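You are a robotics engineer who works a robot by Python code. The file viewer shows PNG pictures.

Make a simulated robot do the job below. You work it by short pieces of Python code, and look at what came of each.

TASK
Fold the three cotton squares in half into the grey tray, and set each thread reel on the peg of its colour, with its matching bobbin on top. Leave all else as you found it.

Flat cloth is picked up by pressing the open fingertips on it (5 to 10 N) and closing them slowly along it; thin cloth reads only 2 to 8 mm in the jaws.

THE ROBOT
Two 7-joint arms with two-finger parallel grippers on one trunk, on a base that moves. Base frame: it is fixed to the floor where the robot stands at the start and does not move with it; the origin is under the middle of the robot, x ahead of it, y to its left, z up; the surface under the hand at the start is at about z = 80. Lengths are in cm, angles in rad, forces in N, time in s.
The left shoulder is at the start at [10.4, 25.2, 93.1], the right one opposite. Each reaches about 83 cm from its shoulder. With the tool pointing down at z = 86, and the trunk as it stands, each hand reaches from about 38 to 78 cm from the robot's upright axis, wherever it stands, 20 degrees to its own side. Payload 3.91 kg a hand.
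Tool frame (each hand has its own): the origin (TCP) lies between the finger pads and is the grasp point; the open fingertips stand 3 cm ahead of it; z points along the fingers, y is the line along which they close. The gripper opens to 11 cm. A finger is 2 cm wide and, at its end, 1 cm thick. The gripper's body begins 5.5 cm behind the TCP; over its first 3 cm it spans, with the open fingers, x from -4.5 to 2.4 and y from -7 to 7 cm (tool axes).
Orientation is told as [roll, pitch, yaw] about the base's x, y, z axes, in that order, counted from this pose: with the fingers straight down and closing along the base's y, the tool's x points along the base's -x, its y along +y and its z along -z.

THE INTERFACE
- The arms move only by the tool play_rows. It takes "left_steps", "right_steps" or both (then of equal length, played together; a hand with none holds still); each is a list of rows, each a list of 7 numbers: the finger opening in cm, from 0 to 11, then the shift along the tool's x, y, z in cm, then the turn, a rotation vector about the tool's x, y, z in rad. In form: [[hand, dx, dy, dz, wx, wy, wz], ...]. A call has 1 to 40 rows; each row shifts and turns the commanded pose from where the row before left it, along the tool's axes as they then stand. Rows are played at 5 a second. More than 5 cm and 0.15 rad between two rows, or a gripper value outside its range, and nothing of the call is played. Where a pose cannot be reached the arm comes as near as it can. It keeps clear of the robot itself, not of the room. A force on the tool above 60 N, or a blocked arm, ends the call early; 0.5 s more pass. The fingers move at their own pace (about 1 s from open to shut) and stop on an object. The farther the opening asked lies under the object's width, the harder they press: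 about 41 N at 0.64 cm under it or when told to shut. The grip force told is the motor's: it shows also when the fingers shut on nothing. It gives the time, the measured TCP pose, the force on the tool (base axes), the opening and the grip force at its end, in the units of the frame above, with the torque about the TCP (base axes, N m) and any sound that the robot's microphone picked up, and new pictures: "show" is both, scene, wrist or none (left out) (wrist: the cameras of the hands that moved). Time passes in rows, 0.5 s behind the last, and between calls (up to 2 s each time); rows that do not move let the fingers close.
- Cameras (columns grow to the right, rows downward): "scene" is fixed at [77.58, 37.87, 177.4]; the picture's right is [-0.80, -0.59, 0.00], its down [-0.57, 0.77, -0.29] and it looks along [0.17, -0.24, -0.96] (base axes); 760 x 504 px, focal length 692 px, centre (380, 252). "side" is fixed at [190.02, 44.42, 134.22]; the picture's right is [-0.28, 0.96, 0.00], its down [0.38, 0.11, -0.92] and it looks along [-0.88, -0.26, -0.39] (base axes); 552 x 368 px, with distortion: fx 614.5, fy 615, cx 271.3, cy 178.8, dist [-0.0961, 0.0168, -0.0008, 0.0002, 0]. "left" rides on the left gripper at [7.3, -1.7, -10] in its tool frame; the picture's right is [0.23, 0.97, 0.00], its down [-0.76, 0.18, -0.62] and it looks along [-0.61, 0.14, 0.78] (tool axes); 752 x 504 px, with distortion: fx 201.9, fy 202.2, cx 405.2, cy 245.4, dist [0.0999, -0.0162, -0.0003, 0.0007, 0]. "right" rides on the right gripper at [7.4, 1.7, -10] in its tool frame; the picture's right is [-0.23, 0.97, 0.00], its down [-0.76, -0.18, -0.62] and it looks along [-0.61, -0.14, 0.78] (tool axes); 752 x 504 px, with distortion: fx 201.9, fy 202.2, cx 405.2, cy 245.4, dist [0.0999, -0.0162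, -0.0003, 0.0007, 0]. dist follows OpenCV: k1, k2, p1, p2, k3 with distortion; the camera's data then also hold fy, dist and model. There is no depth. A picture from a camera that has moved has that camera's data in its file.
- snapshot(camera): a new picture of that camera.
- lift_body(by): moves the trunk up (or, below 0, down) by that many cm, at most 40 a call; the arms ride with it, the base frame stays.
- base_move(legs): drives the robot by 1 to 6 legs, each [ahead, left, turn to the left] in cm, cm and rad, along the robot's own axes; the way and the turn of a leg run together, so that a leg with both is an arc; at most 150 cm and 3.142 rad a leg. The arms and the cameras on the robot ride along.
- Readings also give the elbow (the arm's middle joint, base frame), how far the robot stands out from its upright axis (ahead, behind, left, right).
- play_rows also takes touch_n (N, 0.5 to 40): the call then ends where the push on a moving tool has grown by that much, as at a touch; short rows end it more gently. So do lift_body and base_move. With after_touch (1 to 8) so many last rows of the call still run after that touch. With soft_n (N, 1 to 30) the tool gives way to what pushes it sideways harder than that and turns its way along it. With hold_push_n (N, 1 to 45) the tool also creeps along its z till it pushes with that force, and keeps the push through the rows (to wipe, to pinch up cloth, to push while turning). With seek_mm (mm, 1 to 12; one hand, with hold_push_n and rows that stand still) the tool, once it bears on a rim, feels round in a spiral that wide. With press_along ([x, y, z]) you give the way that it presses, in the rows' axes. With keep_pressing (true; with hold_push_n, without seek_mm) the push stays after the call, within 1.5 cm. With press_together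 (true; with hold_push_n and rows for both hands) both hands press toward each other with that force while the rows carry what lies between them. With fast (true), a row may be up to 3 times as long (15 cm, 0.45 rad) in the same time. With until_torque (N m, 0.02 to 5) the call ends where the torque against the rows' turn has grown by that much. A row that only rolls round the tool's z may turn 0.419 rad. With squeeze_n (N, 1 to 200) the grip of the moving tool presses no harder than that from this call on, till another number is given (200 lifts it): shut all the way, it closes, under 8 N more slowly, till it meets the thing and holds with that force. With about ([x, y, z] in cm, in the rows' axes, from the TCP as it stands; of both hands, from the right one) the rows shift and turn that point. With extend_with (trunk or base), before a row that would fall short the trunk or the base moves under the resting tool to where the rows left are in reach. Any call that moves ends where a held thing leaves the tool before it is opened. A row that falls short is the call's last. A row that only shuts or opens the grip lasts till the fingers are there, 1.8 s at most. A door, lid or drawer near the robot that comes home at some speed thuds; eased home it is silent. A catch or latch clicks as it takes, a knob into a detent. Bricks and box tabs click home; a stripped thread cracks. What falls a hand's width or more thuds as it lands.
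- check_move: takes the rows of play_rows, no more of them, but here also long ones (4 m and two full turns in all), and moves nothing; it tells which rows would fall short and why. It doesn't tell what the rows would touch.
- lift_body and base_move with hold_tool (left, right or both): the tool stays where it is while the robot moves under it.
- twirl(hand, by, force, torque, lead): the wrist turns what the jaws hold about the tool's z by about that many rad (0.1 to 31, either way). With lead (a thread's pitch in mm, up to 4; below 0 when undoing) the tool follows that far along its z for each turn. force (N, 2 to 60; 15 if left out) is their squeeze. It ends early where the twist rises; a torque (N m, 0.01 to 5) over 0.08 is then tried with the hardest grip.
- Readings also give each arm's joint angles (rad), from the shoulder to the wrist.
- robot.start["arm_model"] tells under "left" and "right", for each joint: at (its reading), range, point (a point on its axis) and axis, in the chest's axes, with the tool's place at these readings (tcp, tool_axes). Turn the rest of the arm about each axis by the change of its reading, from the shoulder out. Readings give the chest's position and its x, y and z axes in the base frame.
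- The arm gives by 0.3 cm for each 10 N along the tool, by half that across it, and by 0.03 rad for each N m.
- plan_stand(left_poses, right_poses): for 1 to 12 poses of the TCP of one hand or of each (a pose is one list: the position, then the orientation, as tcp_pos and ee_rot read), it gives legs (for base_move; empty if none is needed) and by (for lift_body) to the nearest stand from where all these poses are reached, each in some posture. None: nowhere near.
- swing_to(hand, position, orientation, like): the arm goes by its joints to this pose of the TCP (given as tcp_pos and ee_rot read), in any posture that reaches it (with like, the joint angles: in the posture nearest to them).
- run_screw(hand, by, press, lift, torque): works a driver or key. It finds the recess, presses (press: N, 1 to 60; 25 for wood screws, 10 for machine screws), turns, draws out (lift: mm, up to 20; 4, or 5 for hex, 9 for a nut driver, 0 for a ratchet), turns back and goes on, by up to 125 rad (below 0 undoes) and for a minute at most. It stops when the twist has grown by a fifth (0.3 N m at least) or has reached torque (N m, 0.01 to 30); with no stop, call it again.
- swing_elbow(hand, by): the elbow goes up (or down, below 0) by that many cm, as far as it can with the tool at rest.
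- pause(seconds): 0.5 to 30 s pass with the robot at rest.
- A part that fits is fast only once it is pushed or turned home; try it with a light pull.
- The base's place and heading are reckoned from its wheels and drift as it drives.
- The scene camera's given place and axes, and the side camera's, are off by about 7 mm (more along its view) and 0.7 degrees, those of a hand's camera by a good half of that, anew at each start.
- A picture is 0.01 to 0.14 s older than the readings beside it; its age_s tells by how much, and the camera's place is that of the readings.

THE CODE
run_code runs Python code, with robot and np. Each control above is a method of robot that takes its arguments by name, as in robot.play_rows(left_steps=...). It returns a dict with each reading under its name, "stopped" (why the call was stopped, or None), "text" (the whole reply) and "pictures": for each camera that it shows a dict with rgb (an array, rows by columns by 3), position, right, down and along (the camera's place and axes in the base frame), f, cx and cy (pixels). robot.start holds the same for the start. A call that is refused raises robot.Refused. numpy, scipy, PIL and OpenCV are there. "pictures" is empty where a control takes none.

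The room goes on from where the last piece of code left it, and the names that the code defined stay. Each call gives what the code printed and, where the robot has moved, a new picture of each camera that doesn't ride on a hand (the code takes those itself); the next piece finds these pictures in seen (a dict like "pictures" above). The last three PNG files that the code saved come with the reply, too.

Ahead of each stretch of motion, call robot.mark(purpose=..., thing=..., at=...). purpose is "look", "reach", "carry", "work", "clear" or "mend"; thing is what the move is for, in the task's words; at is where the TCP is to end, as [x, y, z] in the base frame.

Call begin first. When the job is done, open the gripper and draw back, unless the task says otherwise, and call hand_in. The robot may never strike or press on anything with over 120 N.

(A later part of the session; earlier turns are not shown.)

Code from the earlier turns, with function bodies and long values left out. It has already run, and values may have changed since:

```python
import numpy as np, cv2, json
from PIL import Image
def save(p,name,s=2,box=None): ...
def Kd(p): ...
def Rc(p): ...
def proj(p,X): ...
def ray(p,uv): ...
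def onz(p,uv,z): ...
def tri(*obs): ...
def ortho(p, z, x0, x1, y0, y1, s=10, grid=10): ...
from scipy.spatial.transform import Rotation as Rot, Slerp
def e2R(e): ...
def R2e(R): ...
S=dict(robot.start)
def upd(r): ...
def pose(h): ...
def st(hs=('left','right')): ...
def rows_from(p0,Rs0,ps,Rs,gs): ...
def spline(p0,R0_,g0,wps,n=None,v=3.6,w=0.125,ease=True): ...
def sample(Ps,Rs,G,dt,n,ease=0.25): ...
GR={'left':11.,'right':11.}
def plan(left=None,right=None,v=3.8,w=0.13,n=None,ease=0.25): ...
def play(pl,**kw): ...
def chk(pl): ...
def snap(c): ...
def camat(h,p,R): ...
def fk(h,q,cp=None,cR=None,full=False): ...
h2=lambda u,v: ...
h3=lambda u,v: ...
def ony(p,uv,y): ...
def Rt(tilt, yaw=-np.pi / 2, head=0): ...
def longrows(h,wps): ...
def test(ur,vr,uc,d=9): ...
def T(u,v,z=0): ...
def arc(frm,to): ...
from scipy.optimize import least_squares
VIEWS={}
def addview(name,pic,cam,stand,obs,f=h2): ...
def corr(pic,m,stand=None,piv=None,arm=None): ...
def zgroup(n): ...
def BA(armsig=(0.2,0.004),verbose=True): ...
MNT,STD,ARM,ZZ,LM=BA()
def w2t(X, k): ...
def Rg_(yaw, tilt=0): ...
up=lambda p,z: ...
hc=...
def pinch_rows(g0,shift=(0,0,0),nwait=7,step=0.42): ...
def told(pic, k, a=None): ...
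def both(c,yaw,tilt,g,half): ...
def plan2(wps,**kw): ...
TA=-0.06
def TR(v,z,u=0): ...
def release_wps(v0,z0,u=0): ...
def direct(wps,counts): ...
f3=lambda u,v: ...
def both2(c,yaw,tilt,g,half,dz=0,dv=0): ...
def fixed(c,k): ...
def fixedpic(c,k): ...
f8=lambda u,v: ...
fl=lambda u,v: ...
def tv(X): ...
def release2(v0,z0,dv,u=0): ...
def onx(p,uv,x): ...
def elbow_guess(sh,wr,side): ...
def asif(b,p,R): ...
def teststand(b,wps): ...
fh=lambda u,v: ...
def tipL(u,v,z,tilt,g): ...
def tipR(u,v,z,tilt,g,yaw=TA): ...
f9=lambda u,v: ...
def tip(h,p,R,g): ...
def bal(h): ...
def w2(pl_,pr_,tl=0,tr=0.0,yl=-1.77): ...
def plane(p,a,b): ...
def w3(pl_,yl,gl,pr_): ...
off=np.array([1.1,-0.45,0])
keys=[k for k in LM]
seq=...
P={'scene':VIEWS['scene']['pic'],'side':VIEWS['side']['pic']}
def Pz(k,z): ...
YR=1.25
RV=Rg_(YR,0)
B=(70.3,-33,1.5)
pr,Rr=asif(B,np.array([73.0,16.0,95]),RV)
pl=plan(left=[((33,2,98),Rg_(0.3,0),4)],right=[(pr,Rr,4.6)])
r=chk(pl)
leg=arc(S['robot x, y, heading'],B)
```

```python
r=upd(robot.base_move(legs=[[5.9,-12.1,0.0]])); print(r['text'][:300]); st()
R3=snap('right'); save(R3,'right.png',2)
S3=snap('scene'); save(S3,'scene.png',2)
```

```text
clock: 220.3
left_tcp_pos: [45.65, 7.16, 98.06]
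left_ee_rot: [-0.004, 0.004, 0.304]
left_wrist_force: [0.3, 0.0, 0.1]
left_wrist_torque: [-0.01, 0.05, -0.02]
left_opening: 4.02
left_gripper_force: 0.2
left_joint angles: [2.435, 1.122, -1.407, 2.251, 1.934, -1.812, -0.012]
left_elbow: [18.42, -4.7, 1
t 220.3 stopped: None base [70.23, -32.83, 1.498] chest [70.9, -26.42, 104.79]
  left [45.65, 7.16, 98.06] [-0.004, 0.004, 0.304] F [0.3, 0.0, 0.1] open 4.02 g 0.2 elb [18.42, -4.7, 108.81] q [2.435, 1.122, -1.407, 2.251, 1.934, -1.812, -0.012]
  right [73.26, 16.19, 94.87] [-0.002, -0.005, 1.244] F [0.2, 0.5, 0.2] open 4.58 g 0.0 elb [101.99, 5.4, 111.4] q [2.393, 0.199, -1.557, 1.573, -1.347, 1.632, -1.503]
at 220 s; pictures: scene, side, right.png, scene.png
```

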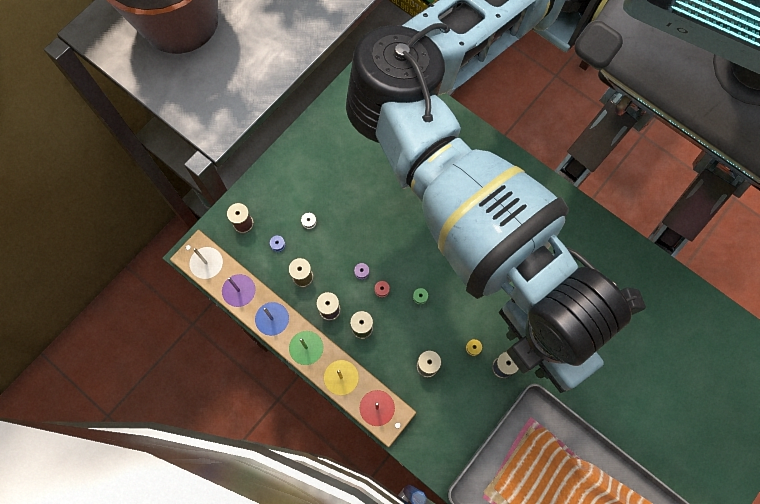

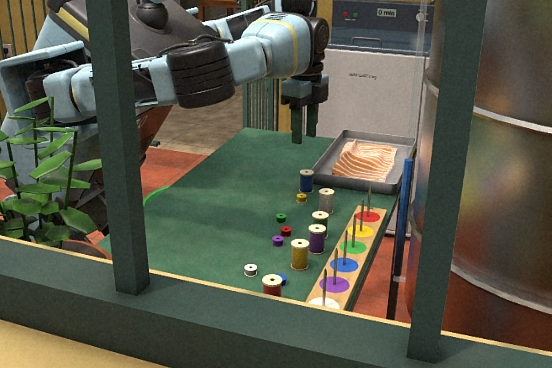

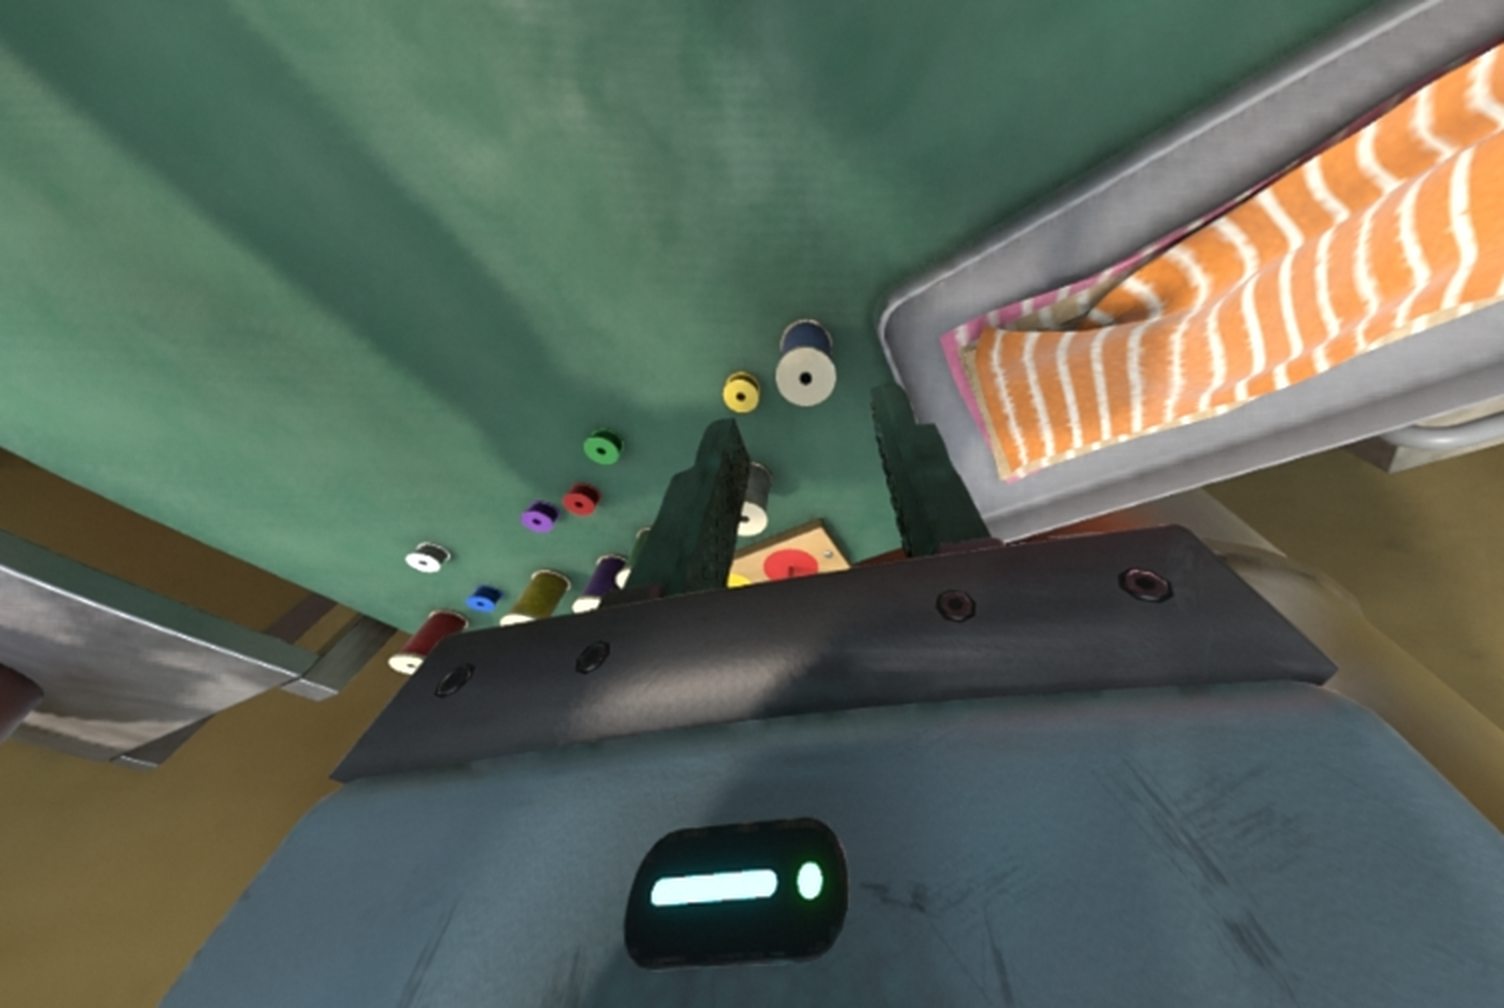

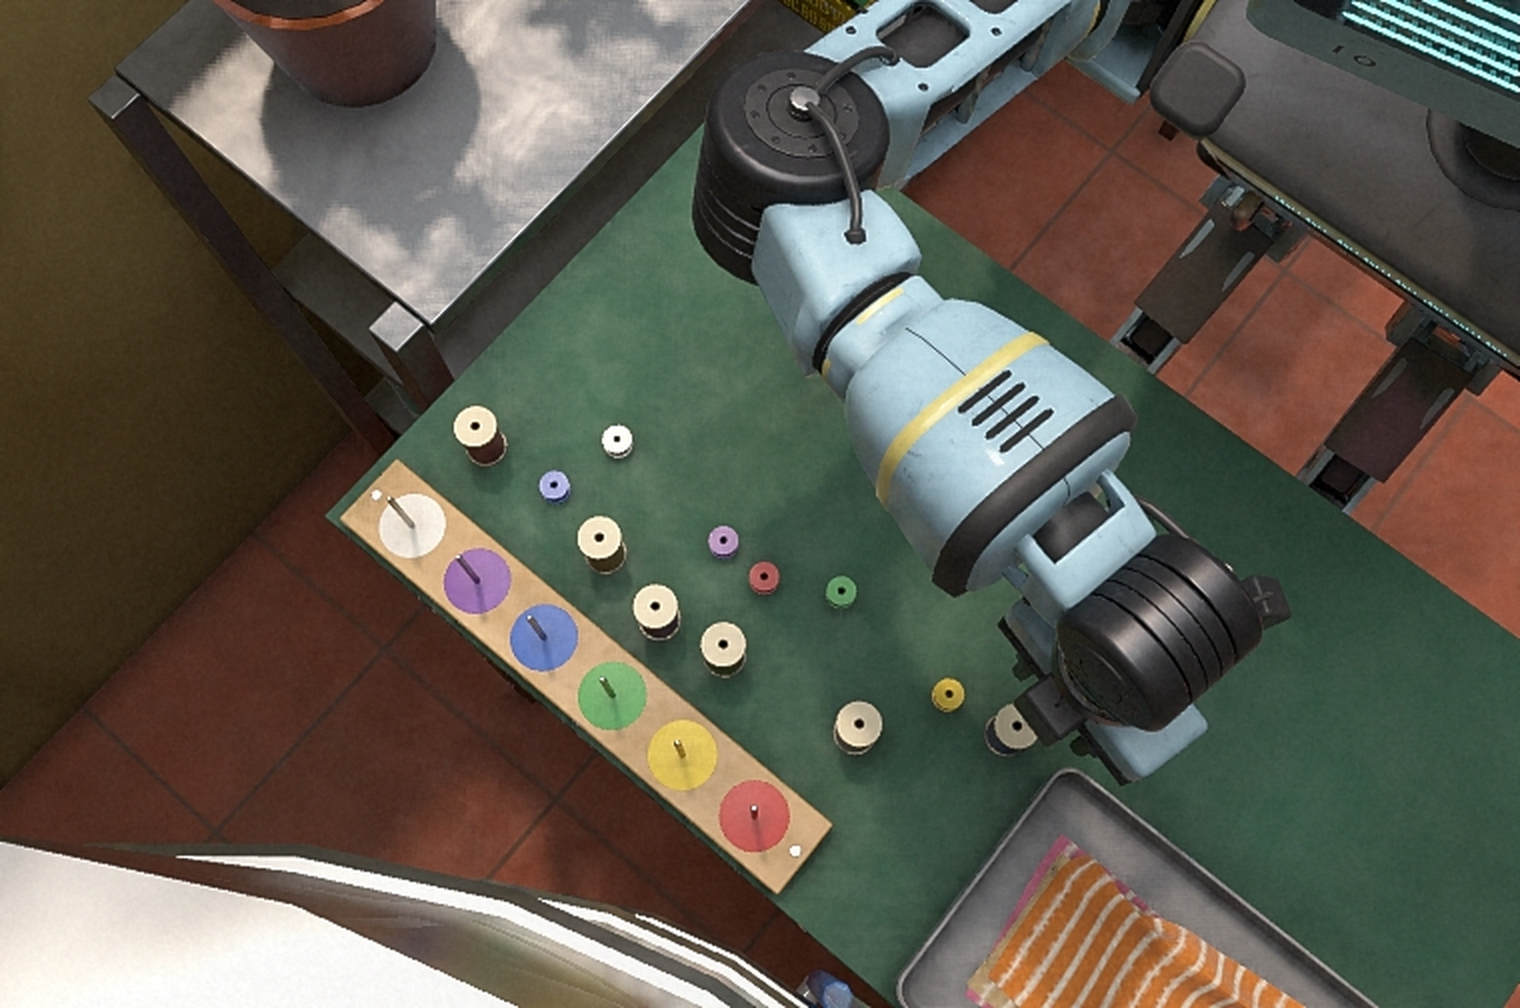

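```python
from scipy.ndimage import map_coordinates, gaussian_filter
def circ(pic,c0,z,r0,tol=0.35,n=120,fixr=False,ang=None,it=3,sg=0.6):
    im=gaussian_filter(np.asarray(pic['rgb']).astype(float),(sg,sg,0)); c=np.array(c0[:2],float); r=r0
    th=np.linspace(0,2*np.pi,n,endpoint=False) if ang is None else np.linspace(ang[0],ang[1],n)
    D=np.stack([np.cos(th),np.sin(th)],1)
    for k in range(it):
        t=tol if k==0 else max(tol*0.5,0.15); rs=np.arange(r-t,r+t,0.01)
        XY=c+D[:,None,:]*rs[None,:,None]; X=np.concatenate([XY,np.full(XY.shape[:2]+(1,),z)],2).reshape(-1,3)
        uv=proj(pic,X); v=np.stack([map_coordinates(im[:,:,j],[uv[:,1],uv[:,0]],order=1,mode='nearest') for j in range(3)],1).reshape(n,len(rs),3)
        g=np.linalg.norm(np.gradient(gaussian_filter(v,(0,3,0)),axis=1),axis=2); j=g.argmax(1); gm=g.max(1)
        ok=(j>1)&(j<len(rs)-2)&(gm>0.25*np.median(gm)); pts=(c+D*rs[j][:,None])[ok]
        best=None; rng=np.random.default_rng(0)
        for q in range(300):
            a=pts[rng.choice(len(pts),3,replace=False)]; A=np.c_[2*a,np.ones(3)]
            if abs(np.linalg.det(A))<1e-2: continue
            s=np.linalg.solve(A,(a**2).sum(1)); rr=np.sqrt(max(s[2]+s[0]**2+s[1]**2,0))
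            if abs(rr-r0)>(0.06 if fixr else 0.25): continue
            sc=np.exp(-((np.linalg.norm(pts-s[:2],axis=1)-rr)/0.04)**2).sum()
            if best is None or sc>best[0]: best=(sc,s[:2],rr)
        if best is None: return c,r,0,pts
        f=lambda x:np.linalg.norm(pts-x[:2],axis=1)-(r0 if fixr else x[2])
        o=least_squares(f,[*best[1],best[2]],loss='cauchy',f_scale=0.025); c=o.x[:2]; r=r0 if fixr else o.x[2]
    inl=abs(f(o.x))<0.06
    return c,r,inl.sum()/n,pts[inl]
COL=['red','yellow','green','blue','purple','white']
SW=corr(P['scene'],MNT['scene']); SW['rgb']=S3['rgb']; DW=corr(P['side'],MNT['side']); DW['rgb']=snap('side')['rgb']
for g,r0 in (('pb_',2.4),('r_',1.5),('b_',1.05)):
    for c_ in COL:
        k=g+c_; c,r,q,_=circ(SW,LM[k],LM[k][2],r0,0.3); print(k,np.round(c,2),np.round(c-LM[k][:2],2),'r %.2f q %.2f'%(r,q))
save(DW,'side.png',5,(230,150,410,320))
```

```text
pb_red [82.95 32.28] [ 0.05 -0.06] r 2.39 q 0.98
pb_yellow [89.35 31.9 ] [ 0.05 -0.03] r 2.36 q 1.00
pb_green [95.74 31.53] [0.01 0.02] r 2.39 q 0.99
pb_blue [102.15  31.15] [0.02 0.03] r 2.39 q 1.00
pb_purple [108.55  30.76] [-0.02  0.02] r 2.39 q 0.96
pb_white [114.96  30.38] [0.   0.02] r 2.39 q 0.97
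r_red [114.94  22.36] [ 0.02 -0.02] r 1.52 q 1.00
r_yellow [102.7  23.6] [ 0.01 -0.  ] r 1.52 q 0.98
r_green [91.25 24.54] [0.03 0.03] r 1.52 q 0.99
r_blue [72.15 17.37] [-0.03  0.02] r 1.51 q 0.66
r_purple [96.57 25.17] [0.03 0.02] r 1.53 q 0.98
r_white [80.7  23.49] [-0.   -0.01] r 1.52 q 1.00
b_red [92.34 18.35] [ 0.07 -0.03] r 1.05 q 0.96
b_yellow [76.98 17.53] [ 0.03 -0.04] r 1.06 q 0.81
b_green [87.27 15.95] [ 0.02 -0.05] r 1.05 q 0.92
b_blue [108.75  21.89] [ 0.06 -0.02] r 1.06 q 0.93
b_purple [96.29 17.94] [ 0.11 -0.03] r 1.06 q 0.99
b_white [107.24  16.36] [ 0.06 -0.02] r 1.08 q 0.94
at 220 s; pictures: side.png
```

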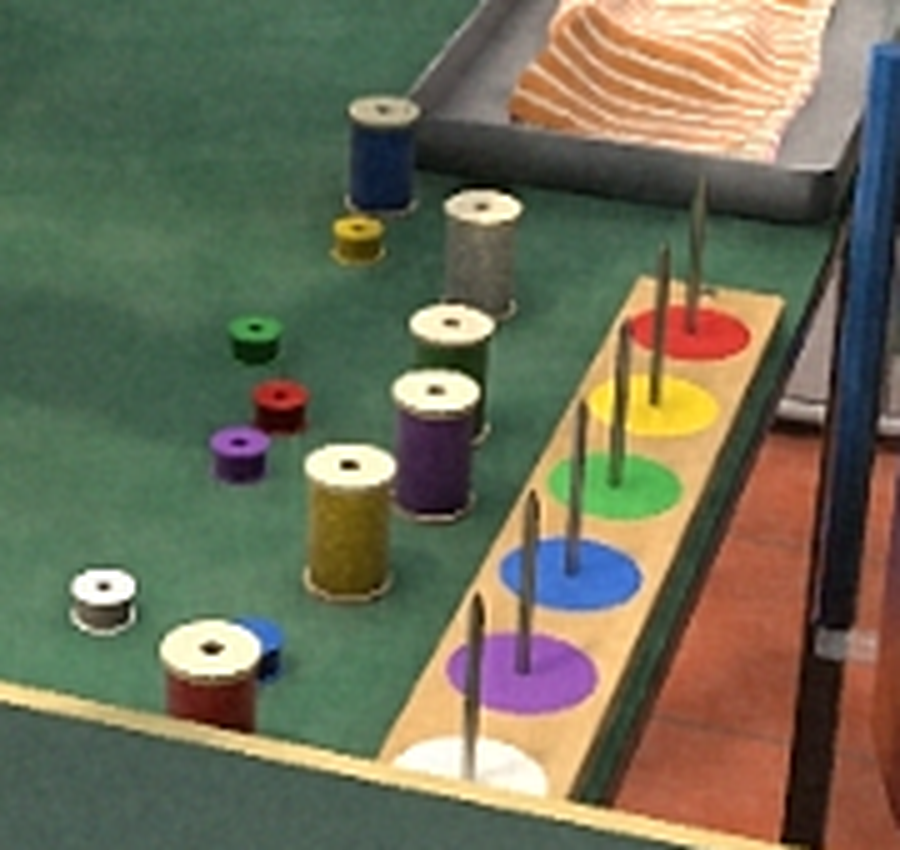

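```python
RAD={'pb_':2.39,'r_':1.52,'b_':1.055}
def grp(k): return k[:k.index('_')+1]
for g,r0 in RAD.items():
    for c_ in COL:
        k=g+c_; c,r,q,_=circ(SW,LM[k],LM[k][2],r0,0.3); LM[k]=np.array([c[0],c[1],LM[k][2]])
H=hc(R3,'right'); ZO=0.2
OFF=np.array([1.1,-0.45,ZO])
def meas(H,k,off=None,tol=0.6,z=None):
    p=LM[k]+(OFF if off is None else off); z=p[2] if z is None else z
    c,r,q,pts=circ(H,p,z,RAD[grp(k)],tol)
    return c,r,q,pts,z
def overlay(H,res,name,box=None,s=3):
    im=Image.fromarray(np.asarray(H['rgb']).astype(np.uint8)); box=box or (0,0,im.width,im.height); im=im.crop(box); im=np.array(im.resize((im.width*s,im.height*s),Image.BICUBIC))
    for c,r,q,pts,z in res:
        for u,v in proj(H,np.c_[np.vstack([pts,c]),np.full(len(pts)+1,z)]):
            cv2.circle(im,(int(round((u-box[0]+0.5)*s-0.5)),int(round((v-box[1]+0.5)*s-0.5))),1,(255,0,255),-1)
    Image.fromarray(im).save(name)
res=[]
for k in ['r_blue','b_yellow','b_green','b_red','b_purple','b_white','pb_red']:
    m=meas(H,k); res.append(m); print(k,np.round(m[0],2),np.round(m[0]-LM[k][:2],2),'r %.2f q %.2f'%m[1:3])
overlay(H,res,'a.png',(180,130,480,340),4)
```

```text
r_blue [73.85 16.84] [ 1.71 -0.53] r 1.50 q 1.00
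b_yellow [78.64 16.99] [ 1.66 -0.54] r 1.05 q 0.98
b_green [88.83 15.36] [ 1.56 -0.59] r 1.04 q 1.00
b_red [93.82 17.68] [ 1.48 -0.67] r 1.03 q 0.78
b_purple [97.72 17.27] [ 1.43 -0.66] r 1.03 q 0.81
b_white [108.5   15.63] [ 1.26 -0.74] r 1.07 q 0.81
pb_red [84.59 31.44] [ 1.64 -0.84] r 2.29 q 0.62
at 220 s; pictures: a.png
```

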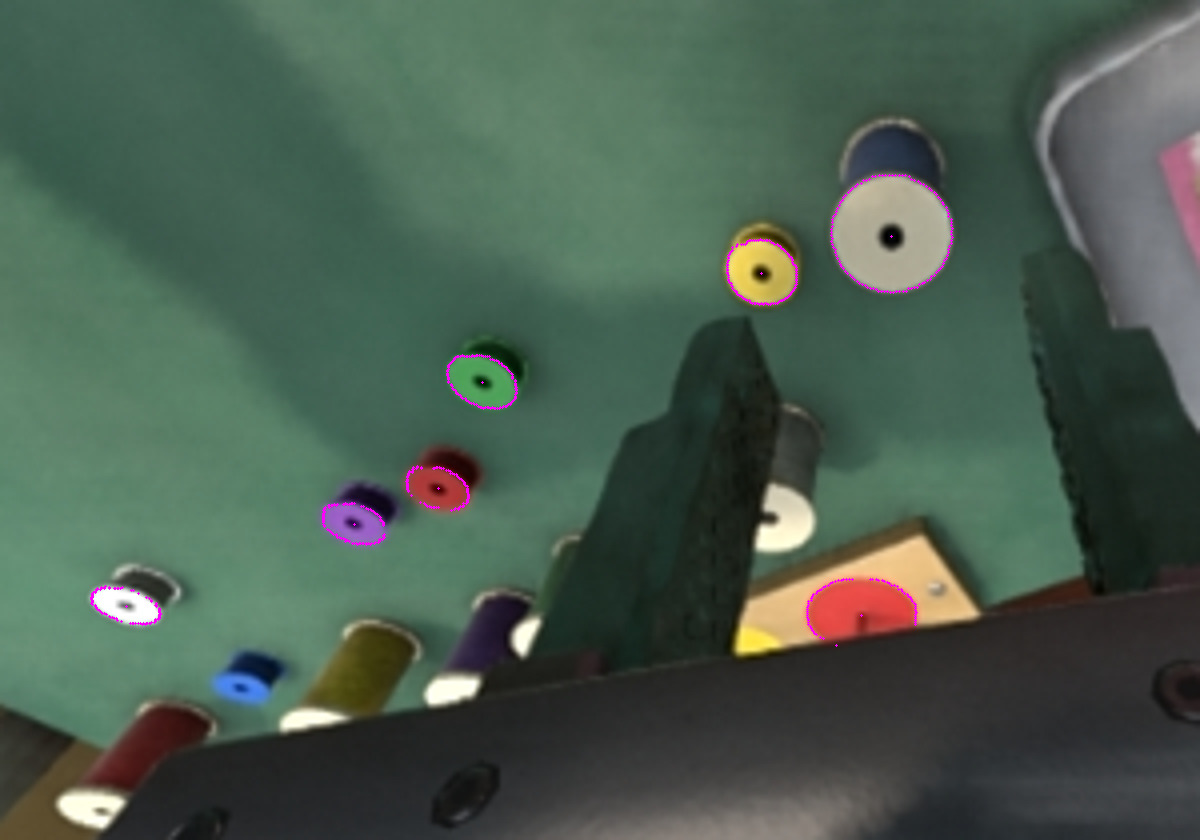

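```python
def onzv(p,uv,z): return np.array([onz(p,q,z) for q in uv])
def shifted(H,x):
    c=dict(H); c['position']=np.array(H['position'])-x[:3]; M=Rc(H)@Rot.from_rotvec(x[3:6]).as_matrix().T; c['right'],c['down'],c['along']=M; return c
def pnp(H,keys,x0=None,sig=0.004,tol=0.45,verbose=True,qmin=0.3,sigt=(0.5,0.5,0.25)):
    """x[:3] = told - world of the camera; returns x and the picture in the world frame"""
    x0=np.r_[OFF,0,0,0] if x0 is None else x0; x=x0.copy()
    for it in range(2):
        C=shifted(H,x); obs=[]; res=[]
        for k in keys:
            uv=proj(C,LM[k][None])[0]
            if not(5<uv[0]<747 and 3<uv[1]<500): continue
            c,r,q,pts=circ(C,LM[k],LM[k][2],RAD[grp(k)],tol if it==0 else 0.25,fixr=(it==1))
            if q>=qmin and np.linalg.norm(c-LM[k][:2])<(0.9 if it==0 else 0.3):
                obs.append((k,proj(C,np.c_[c[None],[LM[k][2]]])[0],q)); res.append((c,r,q,pts,LM[k][2]))
        def f(x):
            C=shifted(H,x); return np.concatenate([(proj(C,LM[k][None])[0]-uv)/0.3*q for k,uv,q in obs]+[x[3:]/sig,(x[:3]-np.array(OFF))/sigt])
        x=least_squares(f,x,loss='soft_l1',f_scale=2).x
    C=shifted(H,x)
    if verbose: print('told-world',np.round(x[:3],2),'rot',np.round(x[3:],4),{k:(np.round(onz(C,uv,LM[k][2])[:2]-LM[k][:2],2).tolist(),round(q,2)) for k,uv,q in obs})
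    return x,C,res
OFF=np.array([1.7,-0.55,-0.1])
x,C,res=pnp(H,['r_blue','b_yellow','b_green','b_red','b_purple','b_white','b_blue','pb_red'])
X3=x
# fingertips in the hand camera's frame
p_,R_=pose('right')
for s in(-1,1):
    print(proj(H,(p_+R_@np.array([1,s*4.58/2,3]))[None]),proj(R3,(p_+R_@np.array([1,s*4.58/2,3]))[None]))
save(R3,'a.png',8,(340,180,470,260))
```

```text
told-world [ 1.74 -0.42 -0.03] rot [ 0.0001 -0.0009  0.0058] {'r_blue': ([-0.0, 0.0], np.float64(1.0)), 'b_yellow': ([-0.01, 0.01], np.float64(0.99)), 'b_green': ([0.02, 0.0], np.float64(1.0)), 'b_red': ([-0.0, -0.01], np.float64(0.85)), 'b_purple': ([-0.01, 0.01], np.float64(0.85)), 'b_white': ([-0.02, -0.01], np.float64(0.8)), 'b_blue': ([-0.0, -0.02], np.float64(0.8)), 'pb_red': ([-0.0, -0.02], np.float64(0.54))}
[[368.10450951 212.28780607]] [[372.47000422 210.79321414]]
[[433.75607202 198.36805646]] [[435.41935421 197.29766712]]
at 220 s; pictures: a.png
```

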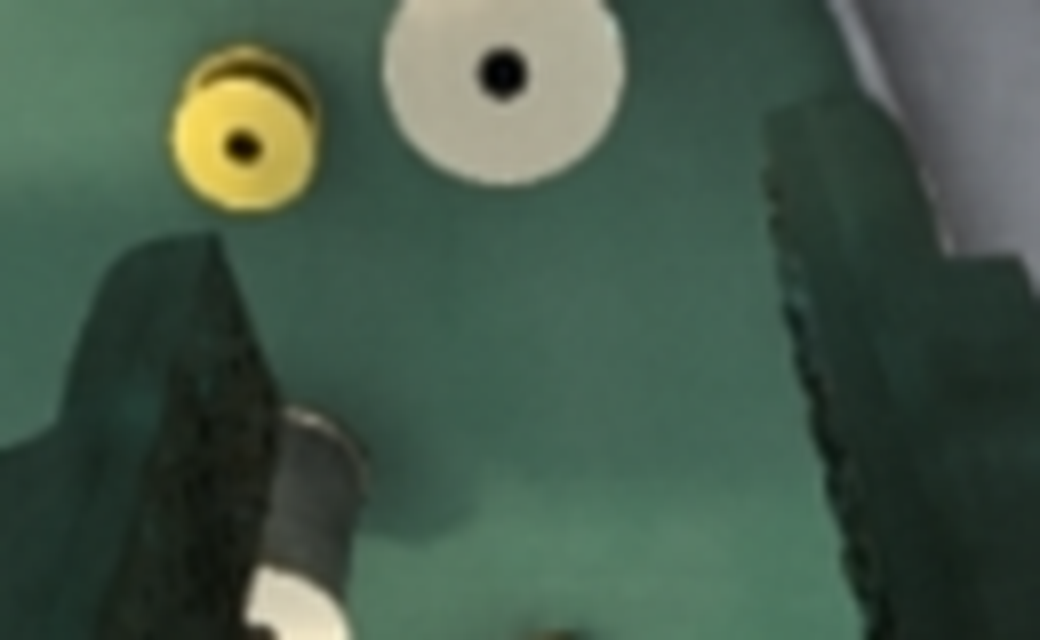

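```python
OFF=X3[:3].copy()
ZG=85.6
g=LM['r_blue']+OFF; g[2]=ZG
pl=plan(right=[(up(g,89.5),RV,4.2),(g,RV,4.2)],v=2.2); r=chk(pl)
robot.mark(purpose="reach",thing="blue thread reel",at=g.tolist())
play(pl); st(['right'])
Ha=hc(snap('right'),'right'); Pa=pose('right')
x,C,res=pnp(Ha,['r_blue','b_yellow','b_green','b_red','b_purple','b_white'])
print('reel in tool frame',np.round(Pa[1].T@(LM['r_blue']+x[:3]-Pa[0]),2))
overlay(Ha,res,'a.png',(150,130,520,340),4)
```

```text
5 rows: every row is in reach
t 221.7 stopped: None base [70.25, -32.82, 1.498] chest [70.88, -26.3, 104.21]
  right [73.87, 16.97, 85.64] [-0.004, -0.003, 1.251] F [-0.1, 0.5, 0.3] open 4.28 g 0.1 elb [102.72, 6.2, 106.0] q [2.26, 0.216, -1.642, 1.606, -1.484, 1.52, -1.508]
told-world [ 1.79 -0.38  0.04] rot [-0.0002 -0.0018  0.0055] {'r_blue': ([-0.02, -0.01], np.float64(0.83)), 'b_yellow': ([0.18, 0.08], np.float64(0.48)), 'b_green': ([0.01, 0.01], np.float64(0.99)), 'b_red': ([-0.01, -0.01], np.float64(0.92)), 'b_purple': ([-0.0, 0.01], np.float64(0.88)), 'b_white': ([-0.06, -0.04], np.float64(0.83))}
reel in tool frame [-0.04 -0.05  0.91]
at 222 s; pictures: scene, side, a.png
```

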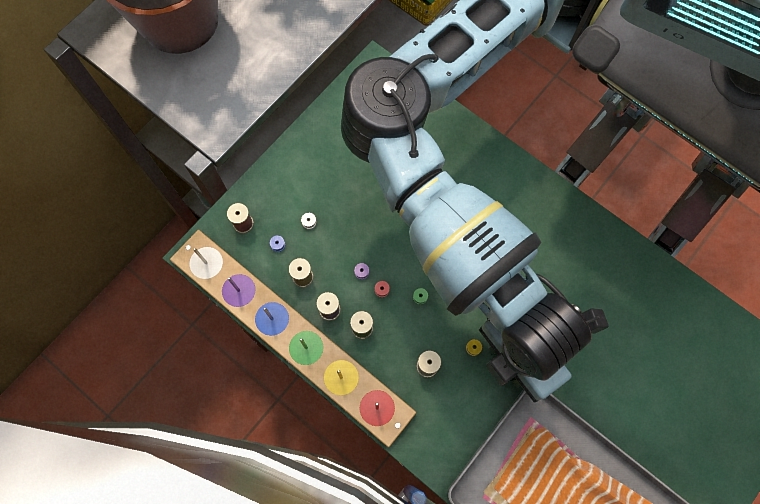

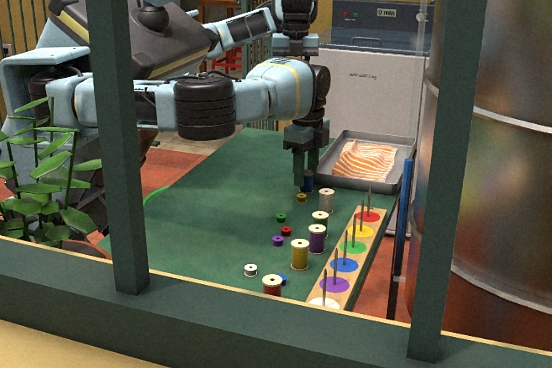

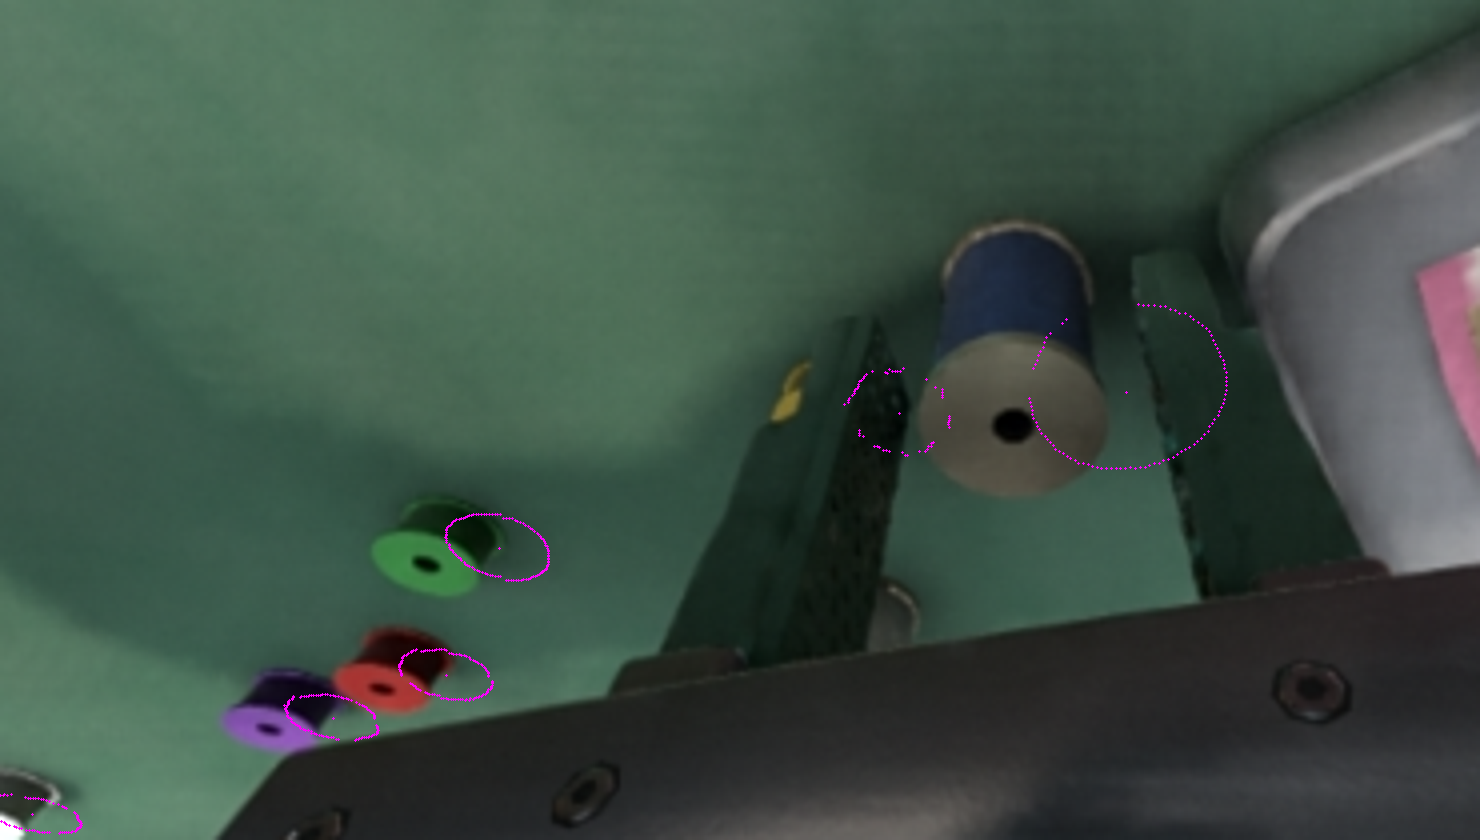

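```python
r=upd(robot.play_rows(right_steps=[[0,0,0,0,0,0,0]],squeeze_n=14)); GR['right']=0; st(['right'])
def offat(p): 
    d=np.array(p[:2])-[69,10.5]; return np.array([1.79+0.0056*d[1],-0.38-0.0056*d[0],0.02])
Hb=hc(snap('right'),'right'); Pb=pose('right')
def held(H,P_,h0,r0,fixr=False,tol=0.3):
    """top face of the held thing: circle fit in the plane h0 along the tool; gives its centre in the tool frame"""
    X=P_[0]+P_[1]@h0; c,r,q,pts=circ(H,X,X[2],r0,tol,fixr=fixr)
    return P_[1].T@(np.r_[c,X[2]]-P_[0]),r,q,(c,r,q,pts,X[2])
h,r,q,m=held(Hb,Pb,np.array([0,0,Pb[0][2]-84.69-0.04]),1.52); print(np.round(h,2),r,q)
# bottom flange
c2,r2,q2,pts2=circ(Hb,(Pb[0]+Pb[1]@h),80.19+0.04+0.08,1.52,0.2,ang=(YR+np.pi-1.2,YR+np.pi+1.2),n=60); print(c2-m[0],r2,q2)
overlay(Hb,[m,(c2,r2,q2,pts2,80.31)],'a.png',(340,160,470,280),8)
for c_,uv in zip(COL,[(700,172),(665,243),(626,317),(583,400),(533,490),(478,592)]):
    u=(230+uv[0]/5-0.4,150+uv[1]/5-0.4); print(c_,np.round(onx(DW,u,LM['pb_'+c_][0]),2),np.round(LM['pb_'+c_],2))
```

```text
t 223.0 stopped: None base [70.25, -32.82, 1.498] chest [70.88, -26.3, 104.21]
  right [73.89, 16.98, 85.63] [0.0, 0.001, 1.251] F [0.2, 0.5, 0.3] open 2.92 g 11.0 elb [102.79, 6.19, 106.03] q [2.258, 0.22, -1.641, 1.606, -1.48, 1.518, -1.513]
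[-0.02 -0.    0.9 ] 1.5061366166967451 0.825
[0.05142566 0.04313683] 1.5445204349584507 0.95
red [82.95 32.21 88.24] [82.95 32.28 81.53]
yellow [89.35 31.87 88.08] [89.35 31.9  81.53]
green [95.74 31.51 88.07] [95.74 31.53 81.53]
blue [102.15  31.16  88.04] [102.15  31.15  81.53]
purple [108.55  30.76  88.1 ] [108.55  30.76  81.53]
white [114.96  30.4   88.14] [114.96  30.38  81.53]
at 223 s; pictures: scene, side, a.png
```

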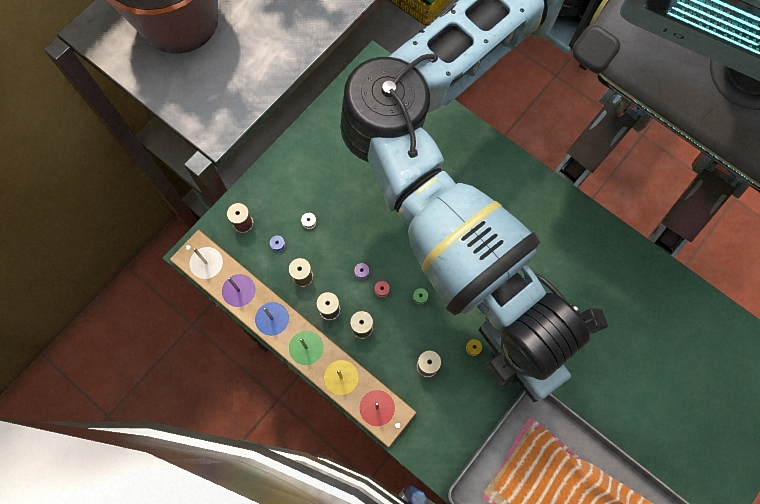

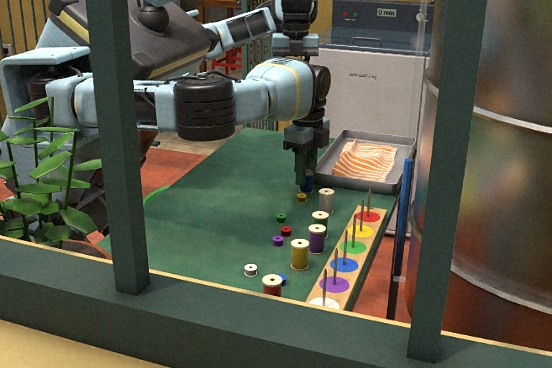

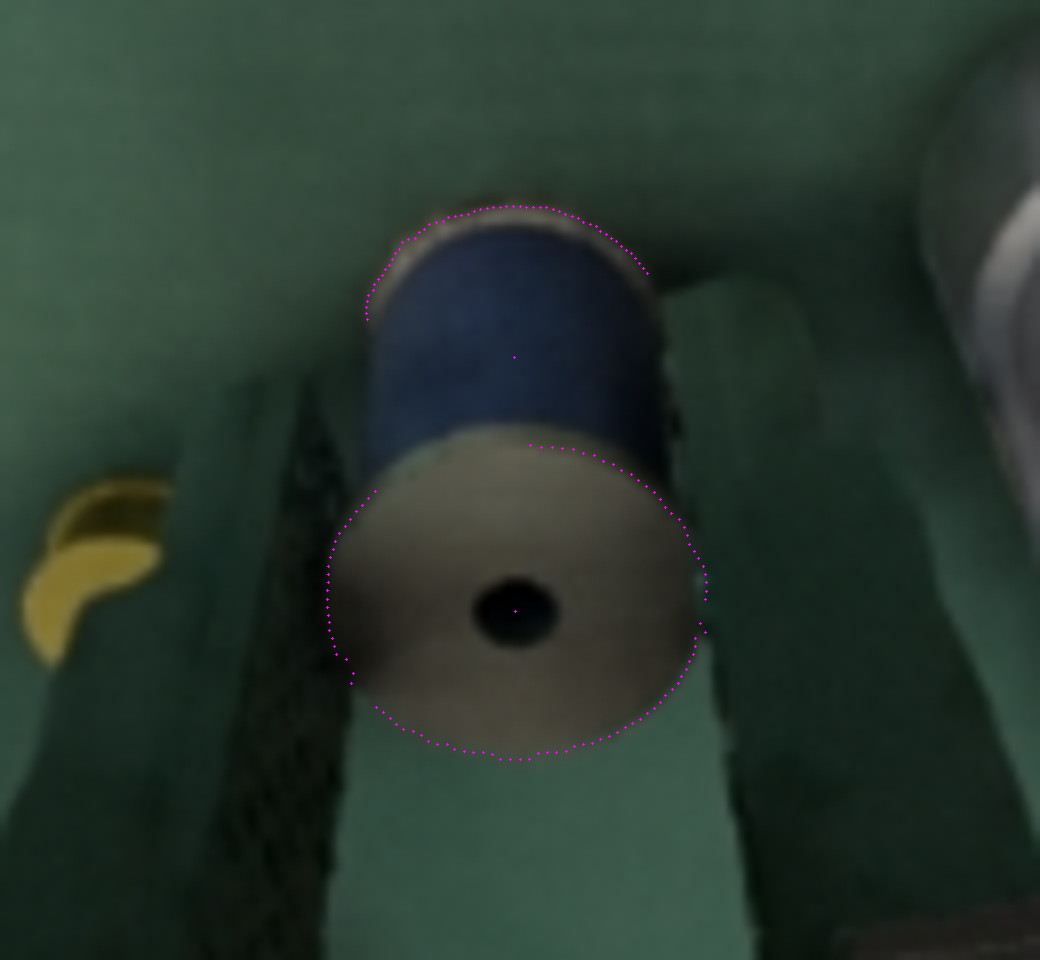

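```python
HB=h.copy()
def camxy(p): return np.array(p[:2])+(RV@np.array([7.4,1.7,0]))[:2]
t=LM['pb_blue']+offat(LM['pb_blue'])-RV@np.r_[HB[:2],0]; t[2]=94.4; print(t)
p0=pose('right')[0]
pl=plan(right=[(p0+[0.3,0.1,4.5],RV,0),((85,21.5,95),RV,0),((100,28.8,95.2),RV,0),(t,RV,0)],v=3.4); r=chk(pl)
if 'short' not in r['text']:
    robot.mark(purpose="carry",thing="blue thread reel",at=t.tolist())
    play(pl); st(['right'])
    Hc=hc(snap('right'),'right'); Pc=pose('right'); DW['rgb']=snap('side')['rgb']
    OFF=offat(camxy(t-OFF))
    x,C,res=pnp(Hc,['pb_'+c for c in COL]+['r_yellow','r_purple','r_green','r_red','r_white']+['b_'+c for c in COL],x0=np.r_[OFF,0,-0.001,0.0056])
    h,r,q,m=held(Hc,Pc,HB,1.51); print('bore',np.round(h,2),r,q)
    overlay(C,res,'a.png',(180,60,620,340),3)
    save(DW,'side.png',8,(300,160,390,290))
```

```text
[104.04397781  30.56316614  94.4       ]
13 rows: every row is in reach
t 226.1 stopped: None base [70.25, -32.82, 1.498] chest [70.89, -26.36, 104.4]
  right [104.12, 30.47, 94.37] [0.004, 0.0, 1.253] F [-0.2, 0.3, 0.1] open 2.92 g 12.4 elb [113.7, 1.51, 108.6] q [2.347, 0.572, -1.59, 1.052, -1.473, 1.714, -2.409]
told-world [ 1.8  -0.63  0.05] rot [ 0.0004 -0.0059  0.0058] {'pb_red': ([-0.0, 0.0], np.float64(0.73)), 'pb_yellow': ([-0.01, 0.01], np.float64(0.96)), 'pb_green': ([0.01, -0.02], np.float64(0.98)), 'pb_blue': ([-0.0, -0.01], np.float64(0.85)), 'pb_purple': ([-0.01, -0.01], np.float64(0.82)), 'pb_white': ([-0.01, -0.01], np.float64(0.96)), 'r_yellow': ([0.0, 0.01], np.float64(1.0)), 'r_purple': ([0.01, 0.01], np.float64(1.0)), 'r_red': ([0.02, -0.01], np.float64(1.0)), 'b_blue': ([-0.01, -0.0], np.float64(0.97)), 'b_white': ([-0.01, 0.01], np.float64(0.75))}
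bore [-0.04  0.03  0.9 ] 1.5218254422031474 0.675
at 226 s; pictures: scene, side, a.png, side.png
```

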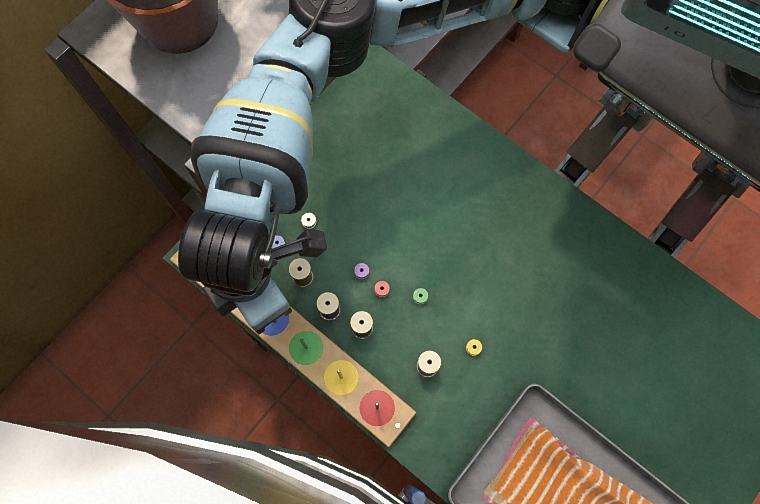

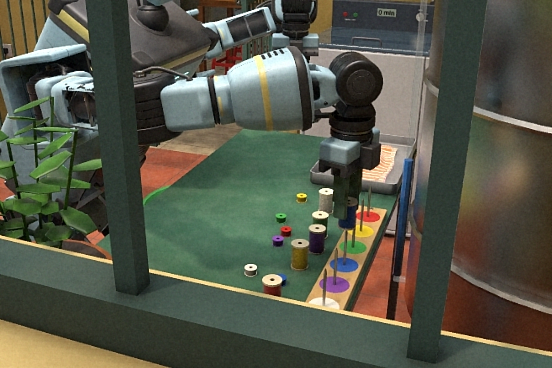

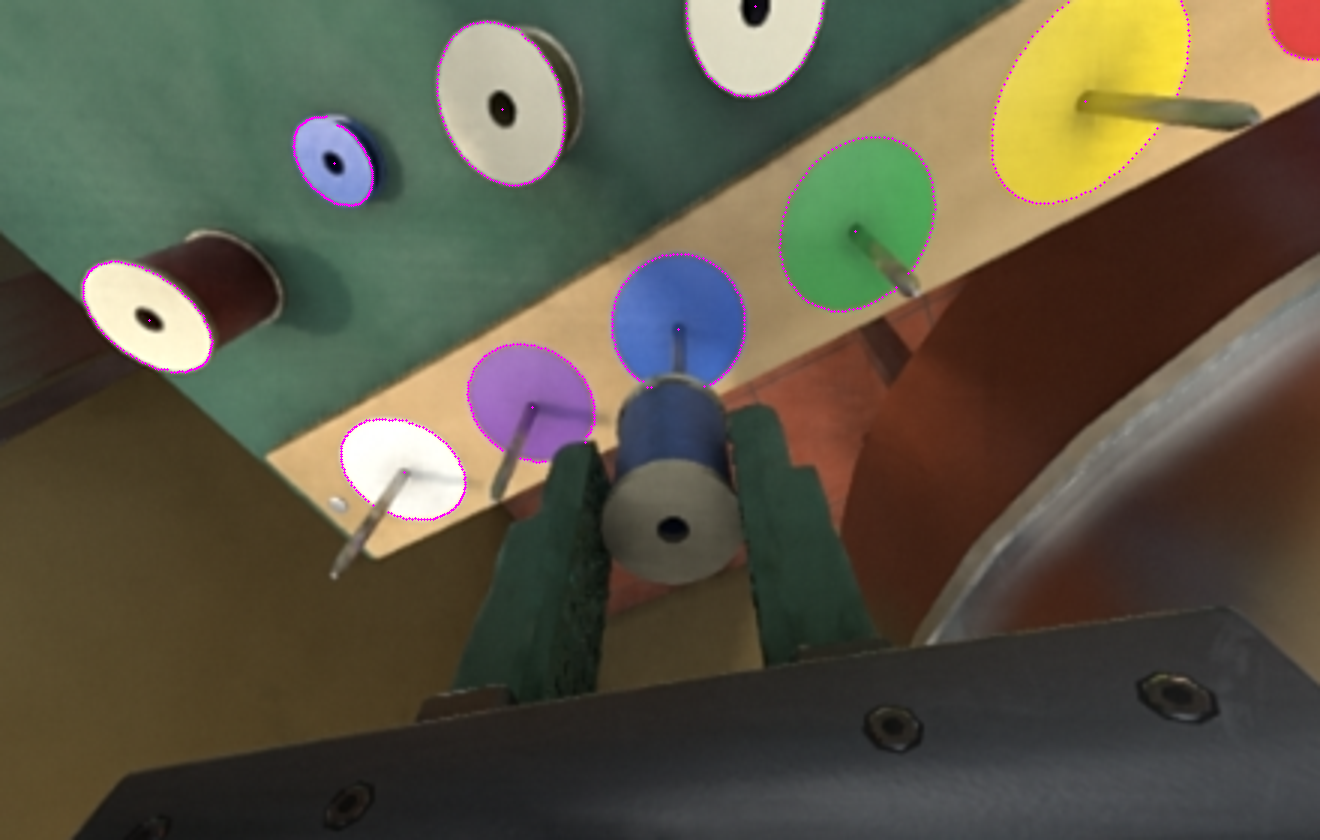

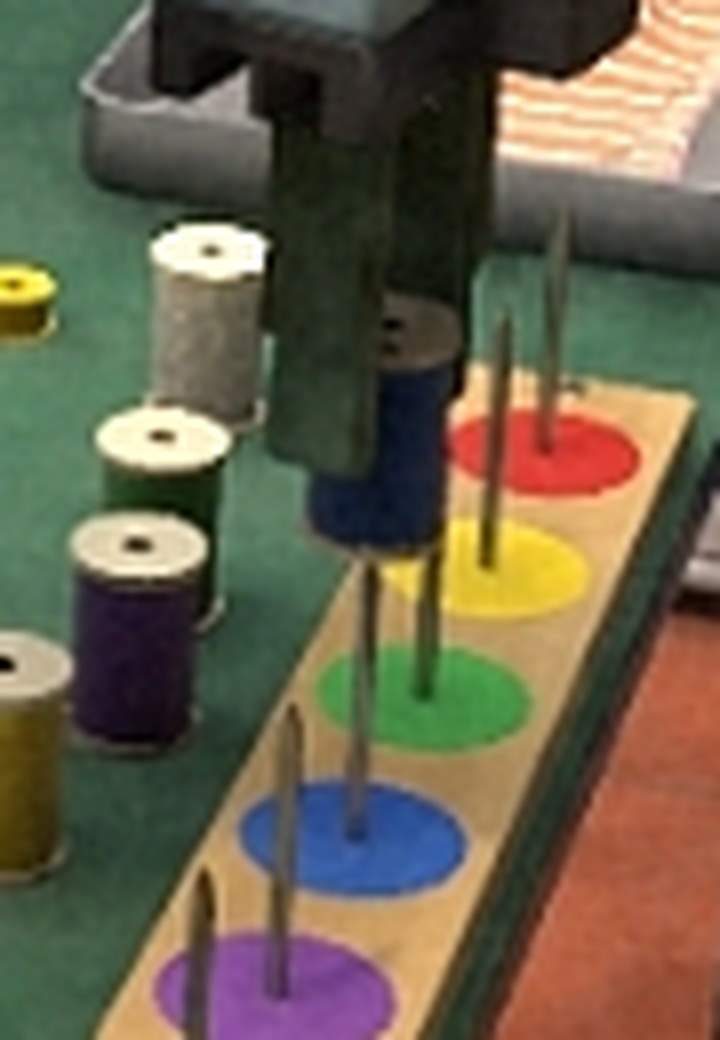

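```python
def toworld(H,x,X): return np.array(H['position'])-x[:3]+Rot.from_rotvec(x[3:6]).as_matrix()@(np.array(X)-np.array(H['position']))
top=toworld(Hc,x,Pc[0]+Pc[1]@h); bot=toworld(Hc,x,Pc[0]+Pc[1]@(h+[0,0,4.5]))
d=LM['pb_blue']-(top+bot)/2; print(np.round(top,2),np.round(bot,2),'shift',np.round(d[:2],2))
uvb=proj(DW,np.array([bot,up(LM['pb_blue'],88.1)])); print('side px (8x):',np.round((uvb-[300,160]+0.5)*8))
def lower(t,z0,z1,g=0,step=0.5):
    ps=[up(t,z0)]+[up(t,z) for z in np.linspace(z0,z1,int(np.ceil((z0-z1)/step))+1)[1:]]
    return {'right_steps':rows_from(*pose('right'),ps,[RV]*len(ps),[g]*len(ps))}
t=Pc[0]+np.r_[d[:2],0]
pl=lower(t,Pc[0][2]-0.25,86.7)
robot.mark(purpose="carry",thing="blue thread reel",at=up(t,87.0).tolist())
play(pl,touch_n=4); st(['right'])
Hd=hc(snap('right'),'right'); Pd=pose('right'); DW['rgb']=snap('side')['rgb']
save(Hd,'a.png',4,(280,110,520,310)); save(DW,'side.png',8,(300,190,390,300))
```

```text
[102.32  31.18  93.44] [102.33  31.19  88.94] shift [-0.18 -0.04]
side px (8x): [[376. 525.]
 [373. 558.]]
t 230.2 stopped: stopped in row 16 (right hand): the force on the tool changed by as much as was asked; the commanded pose now lies on the row's line, as far along as the tool got base [70.25, -32.82, 1.498] chest [70.89, -26.36, 104.4]
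  right [103.88, 30.43, 87.08] [-0.006, -0.002, 1.246] F [0.2, 0.6, 1.1] open 2.92 g 12.2 elb [114.39, 1.51, 105.21] q [2.232, 0.597, -1.611, 1.115, -1.524, 1.597, -2.37]
at 230 s; pictures: scene, side, a.png, side.png
```

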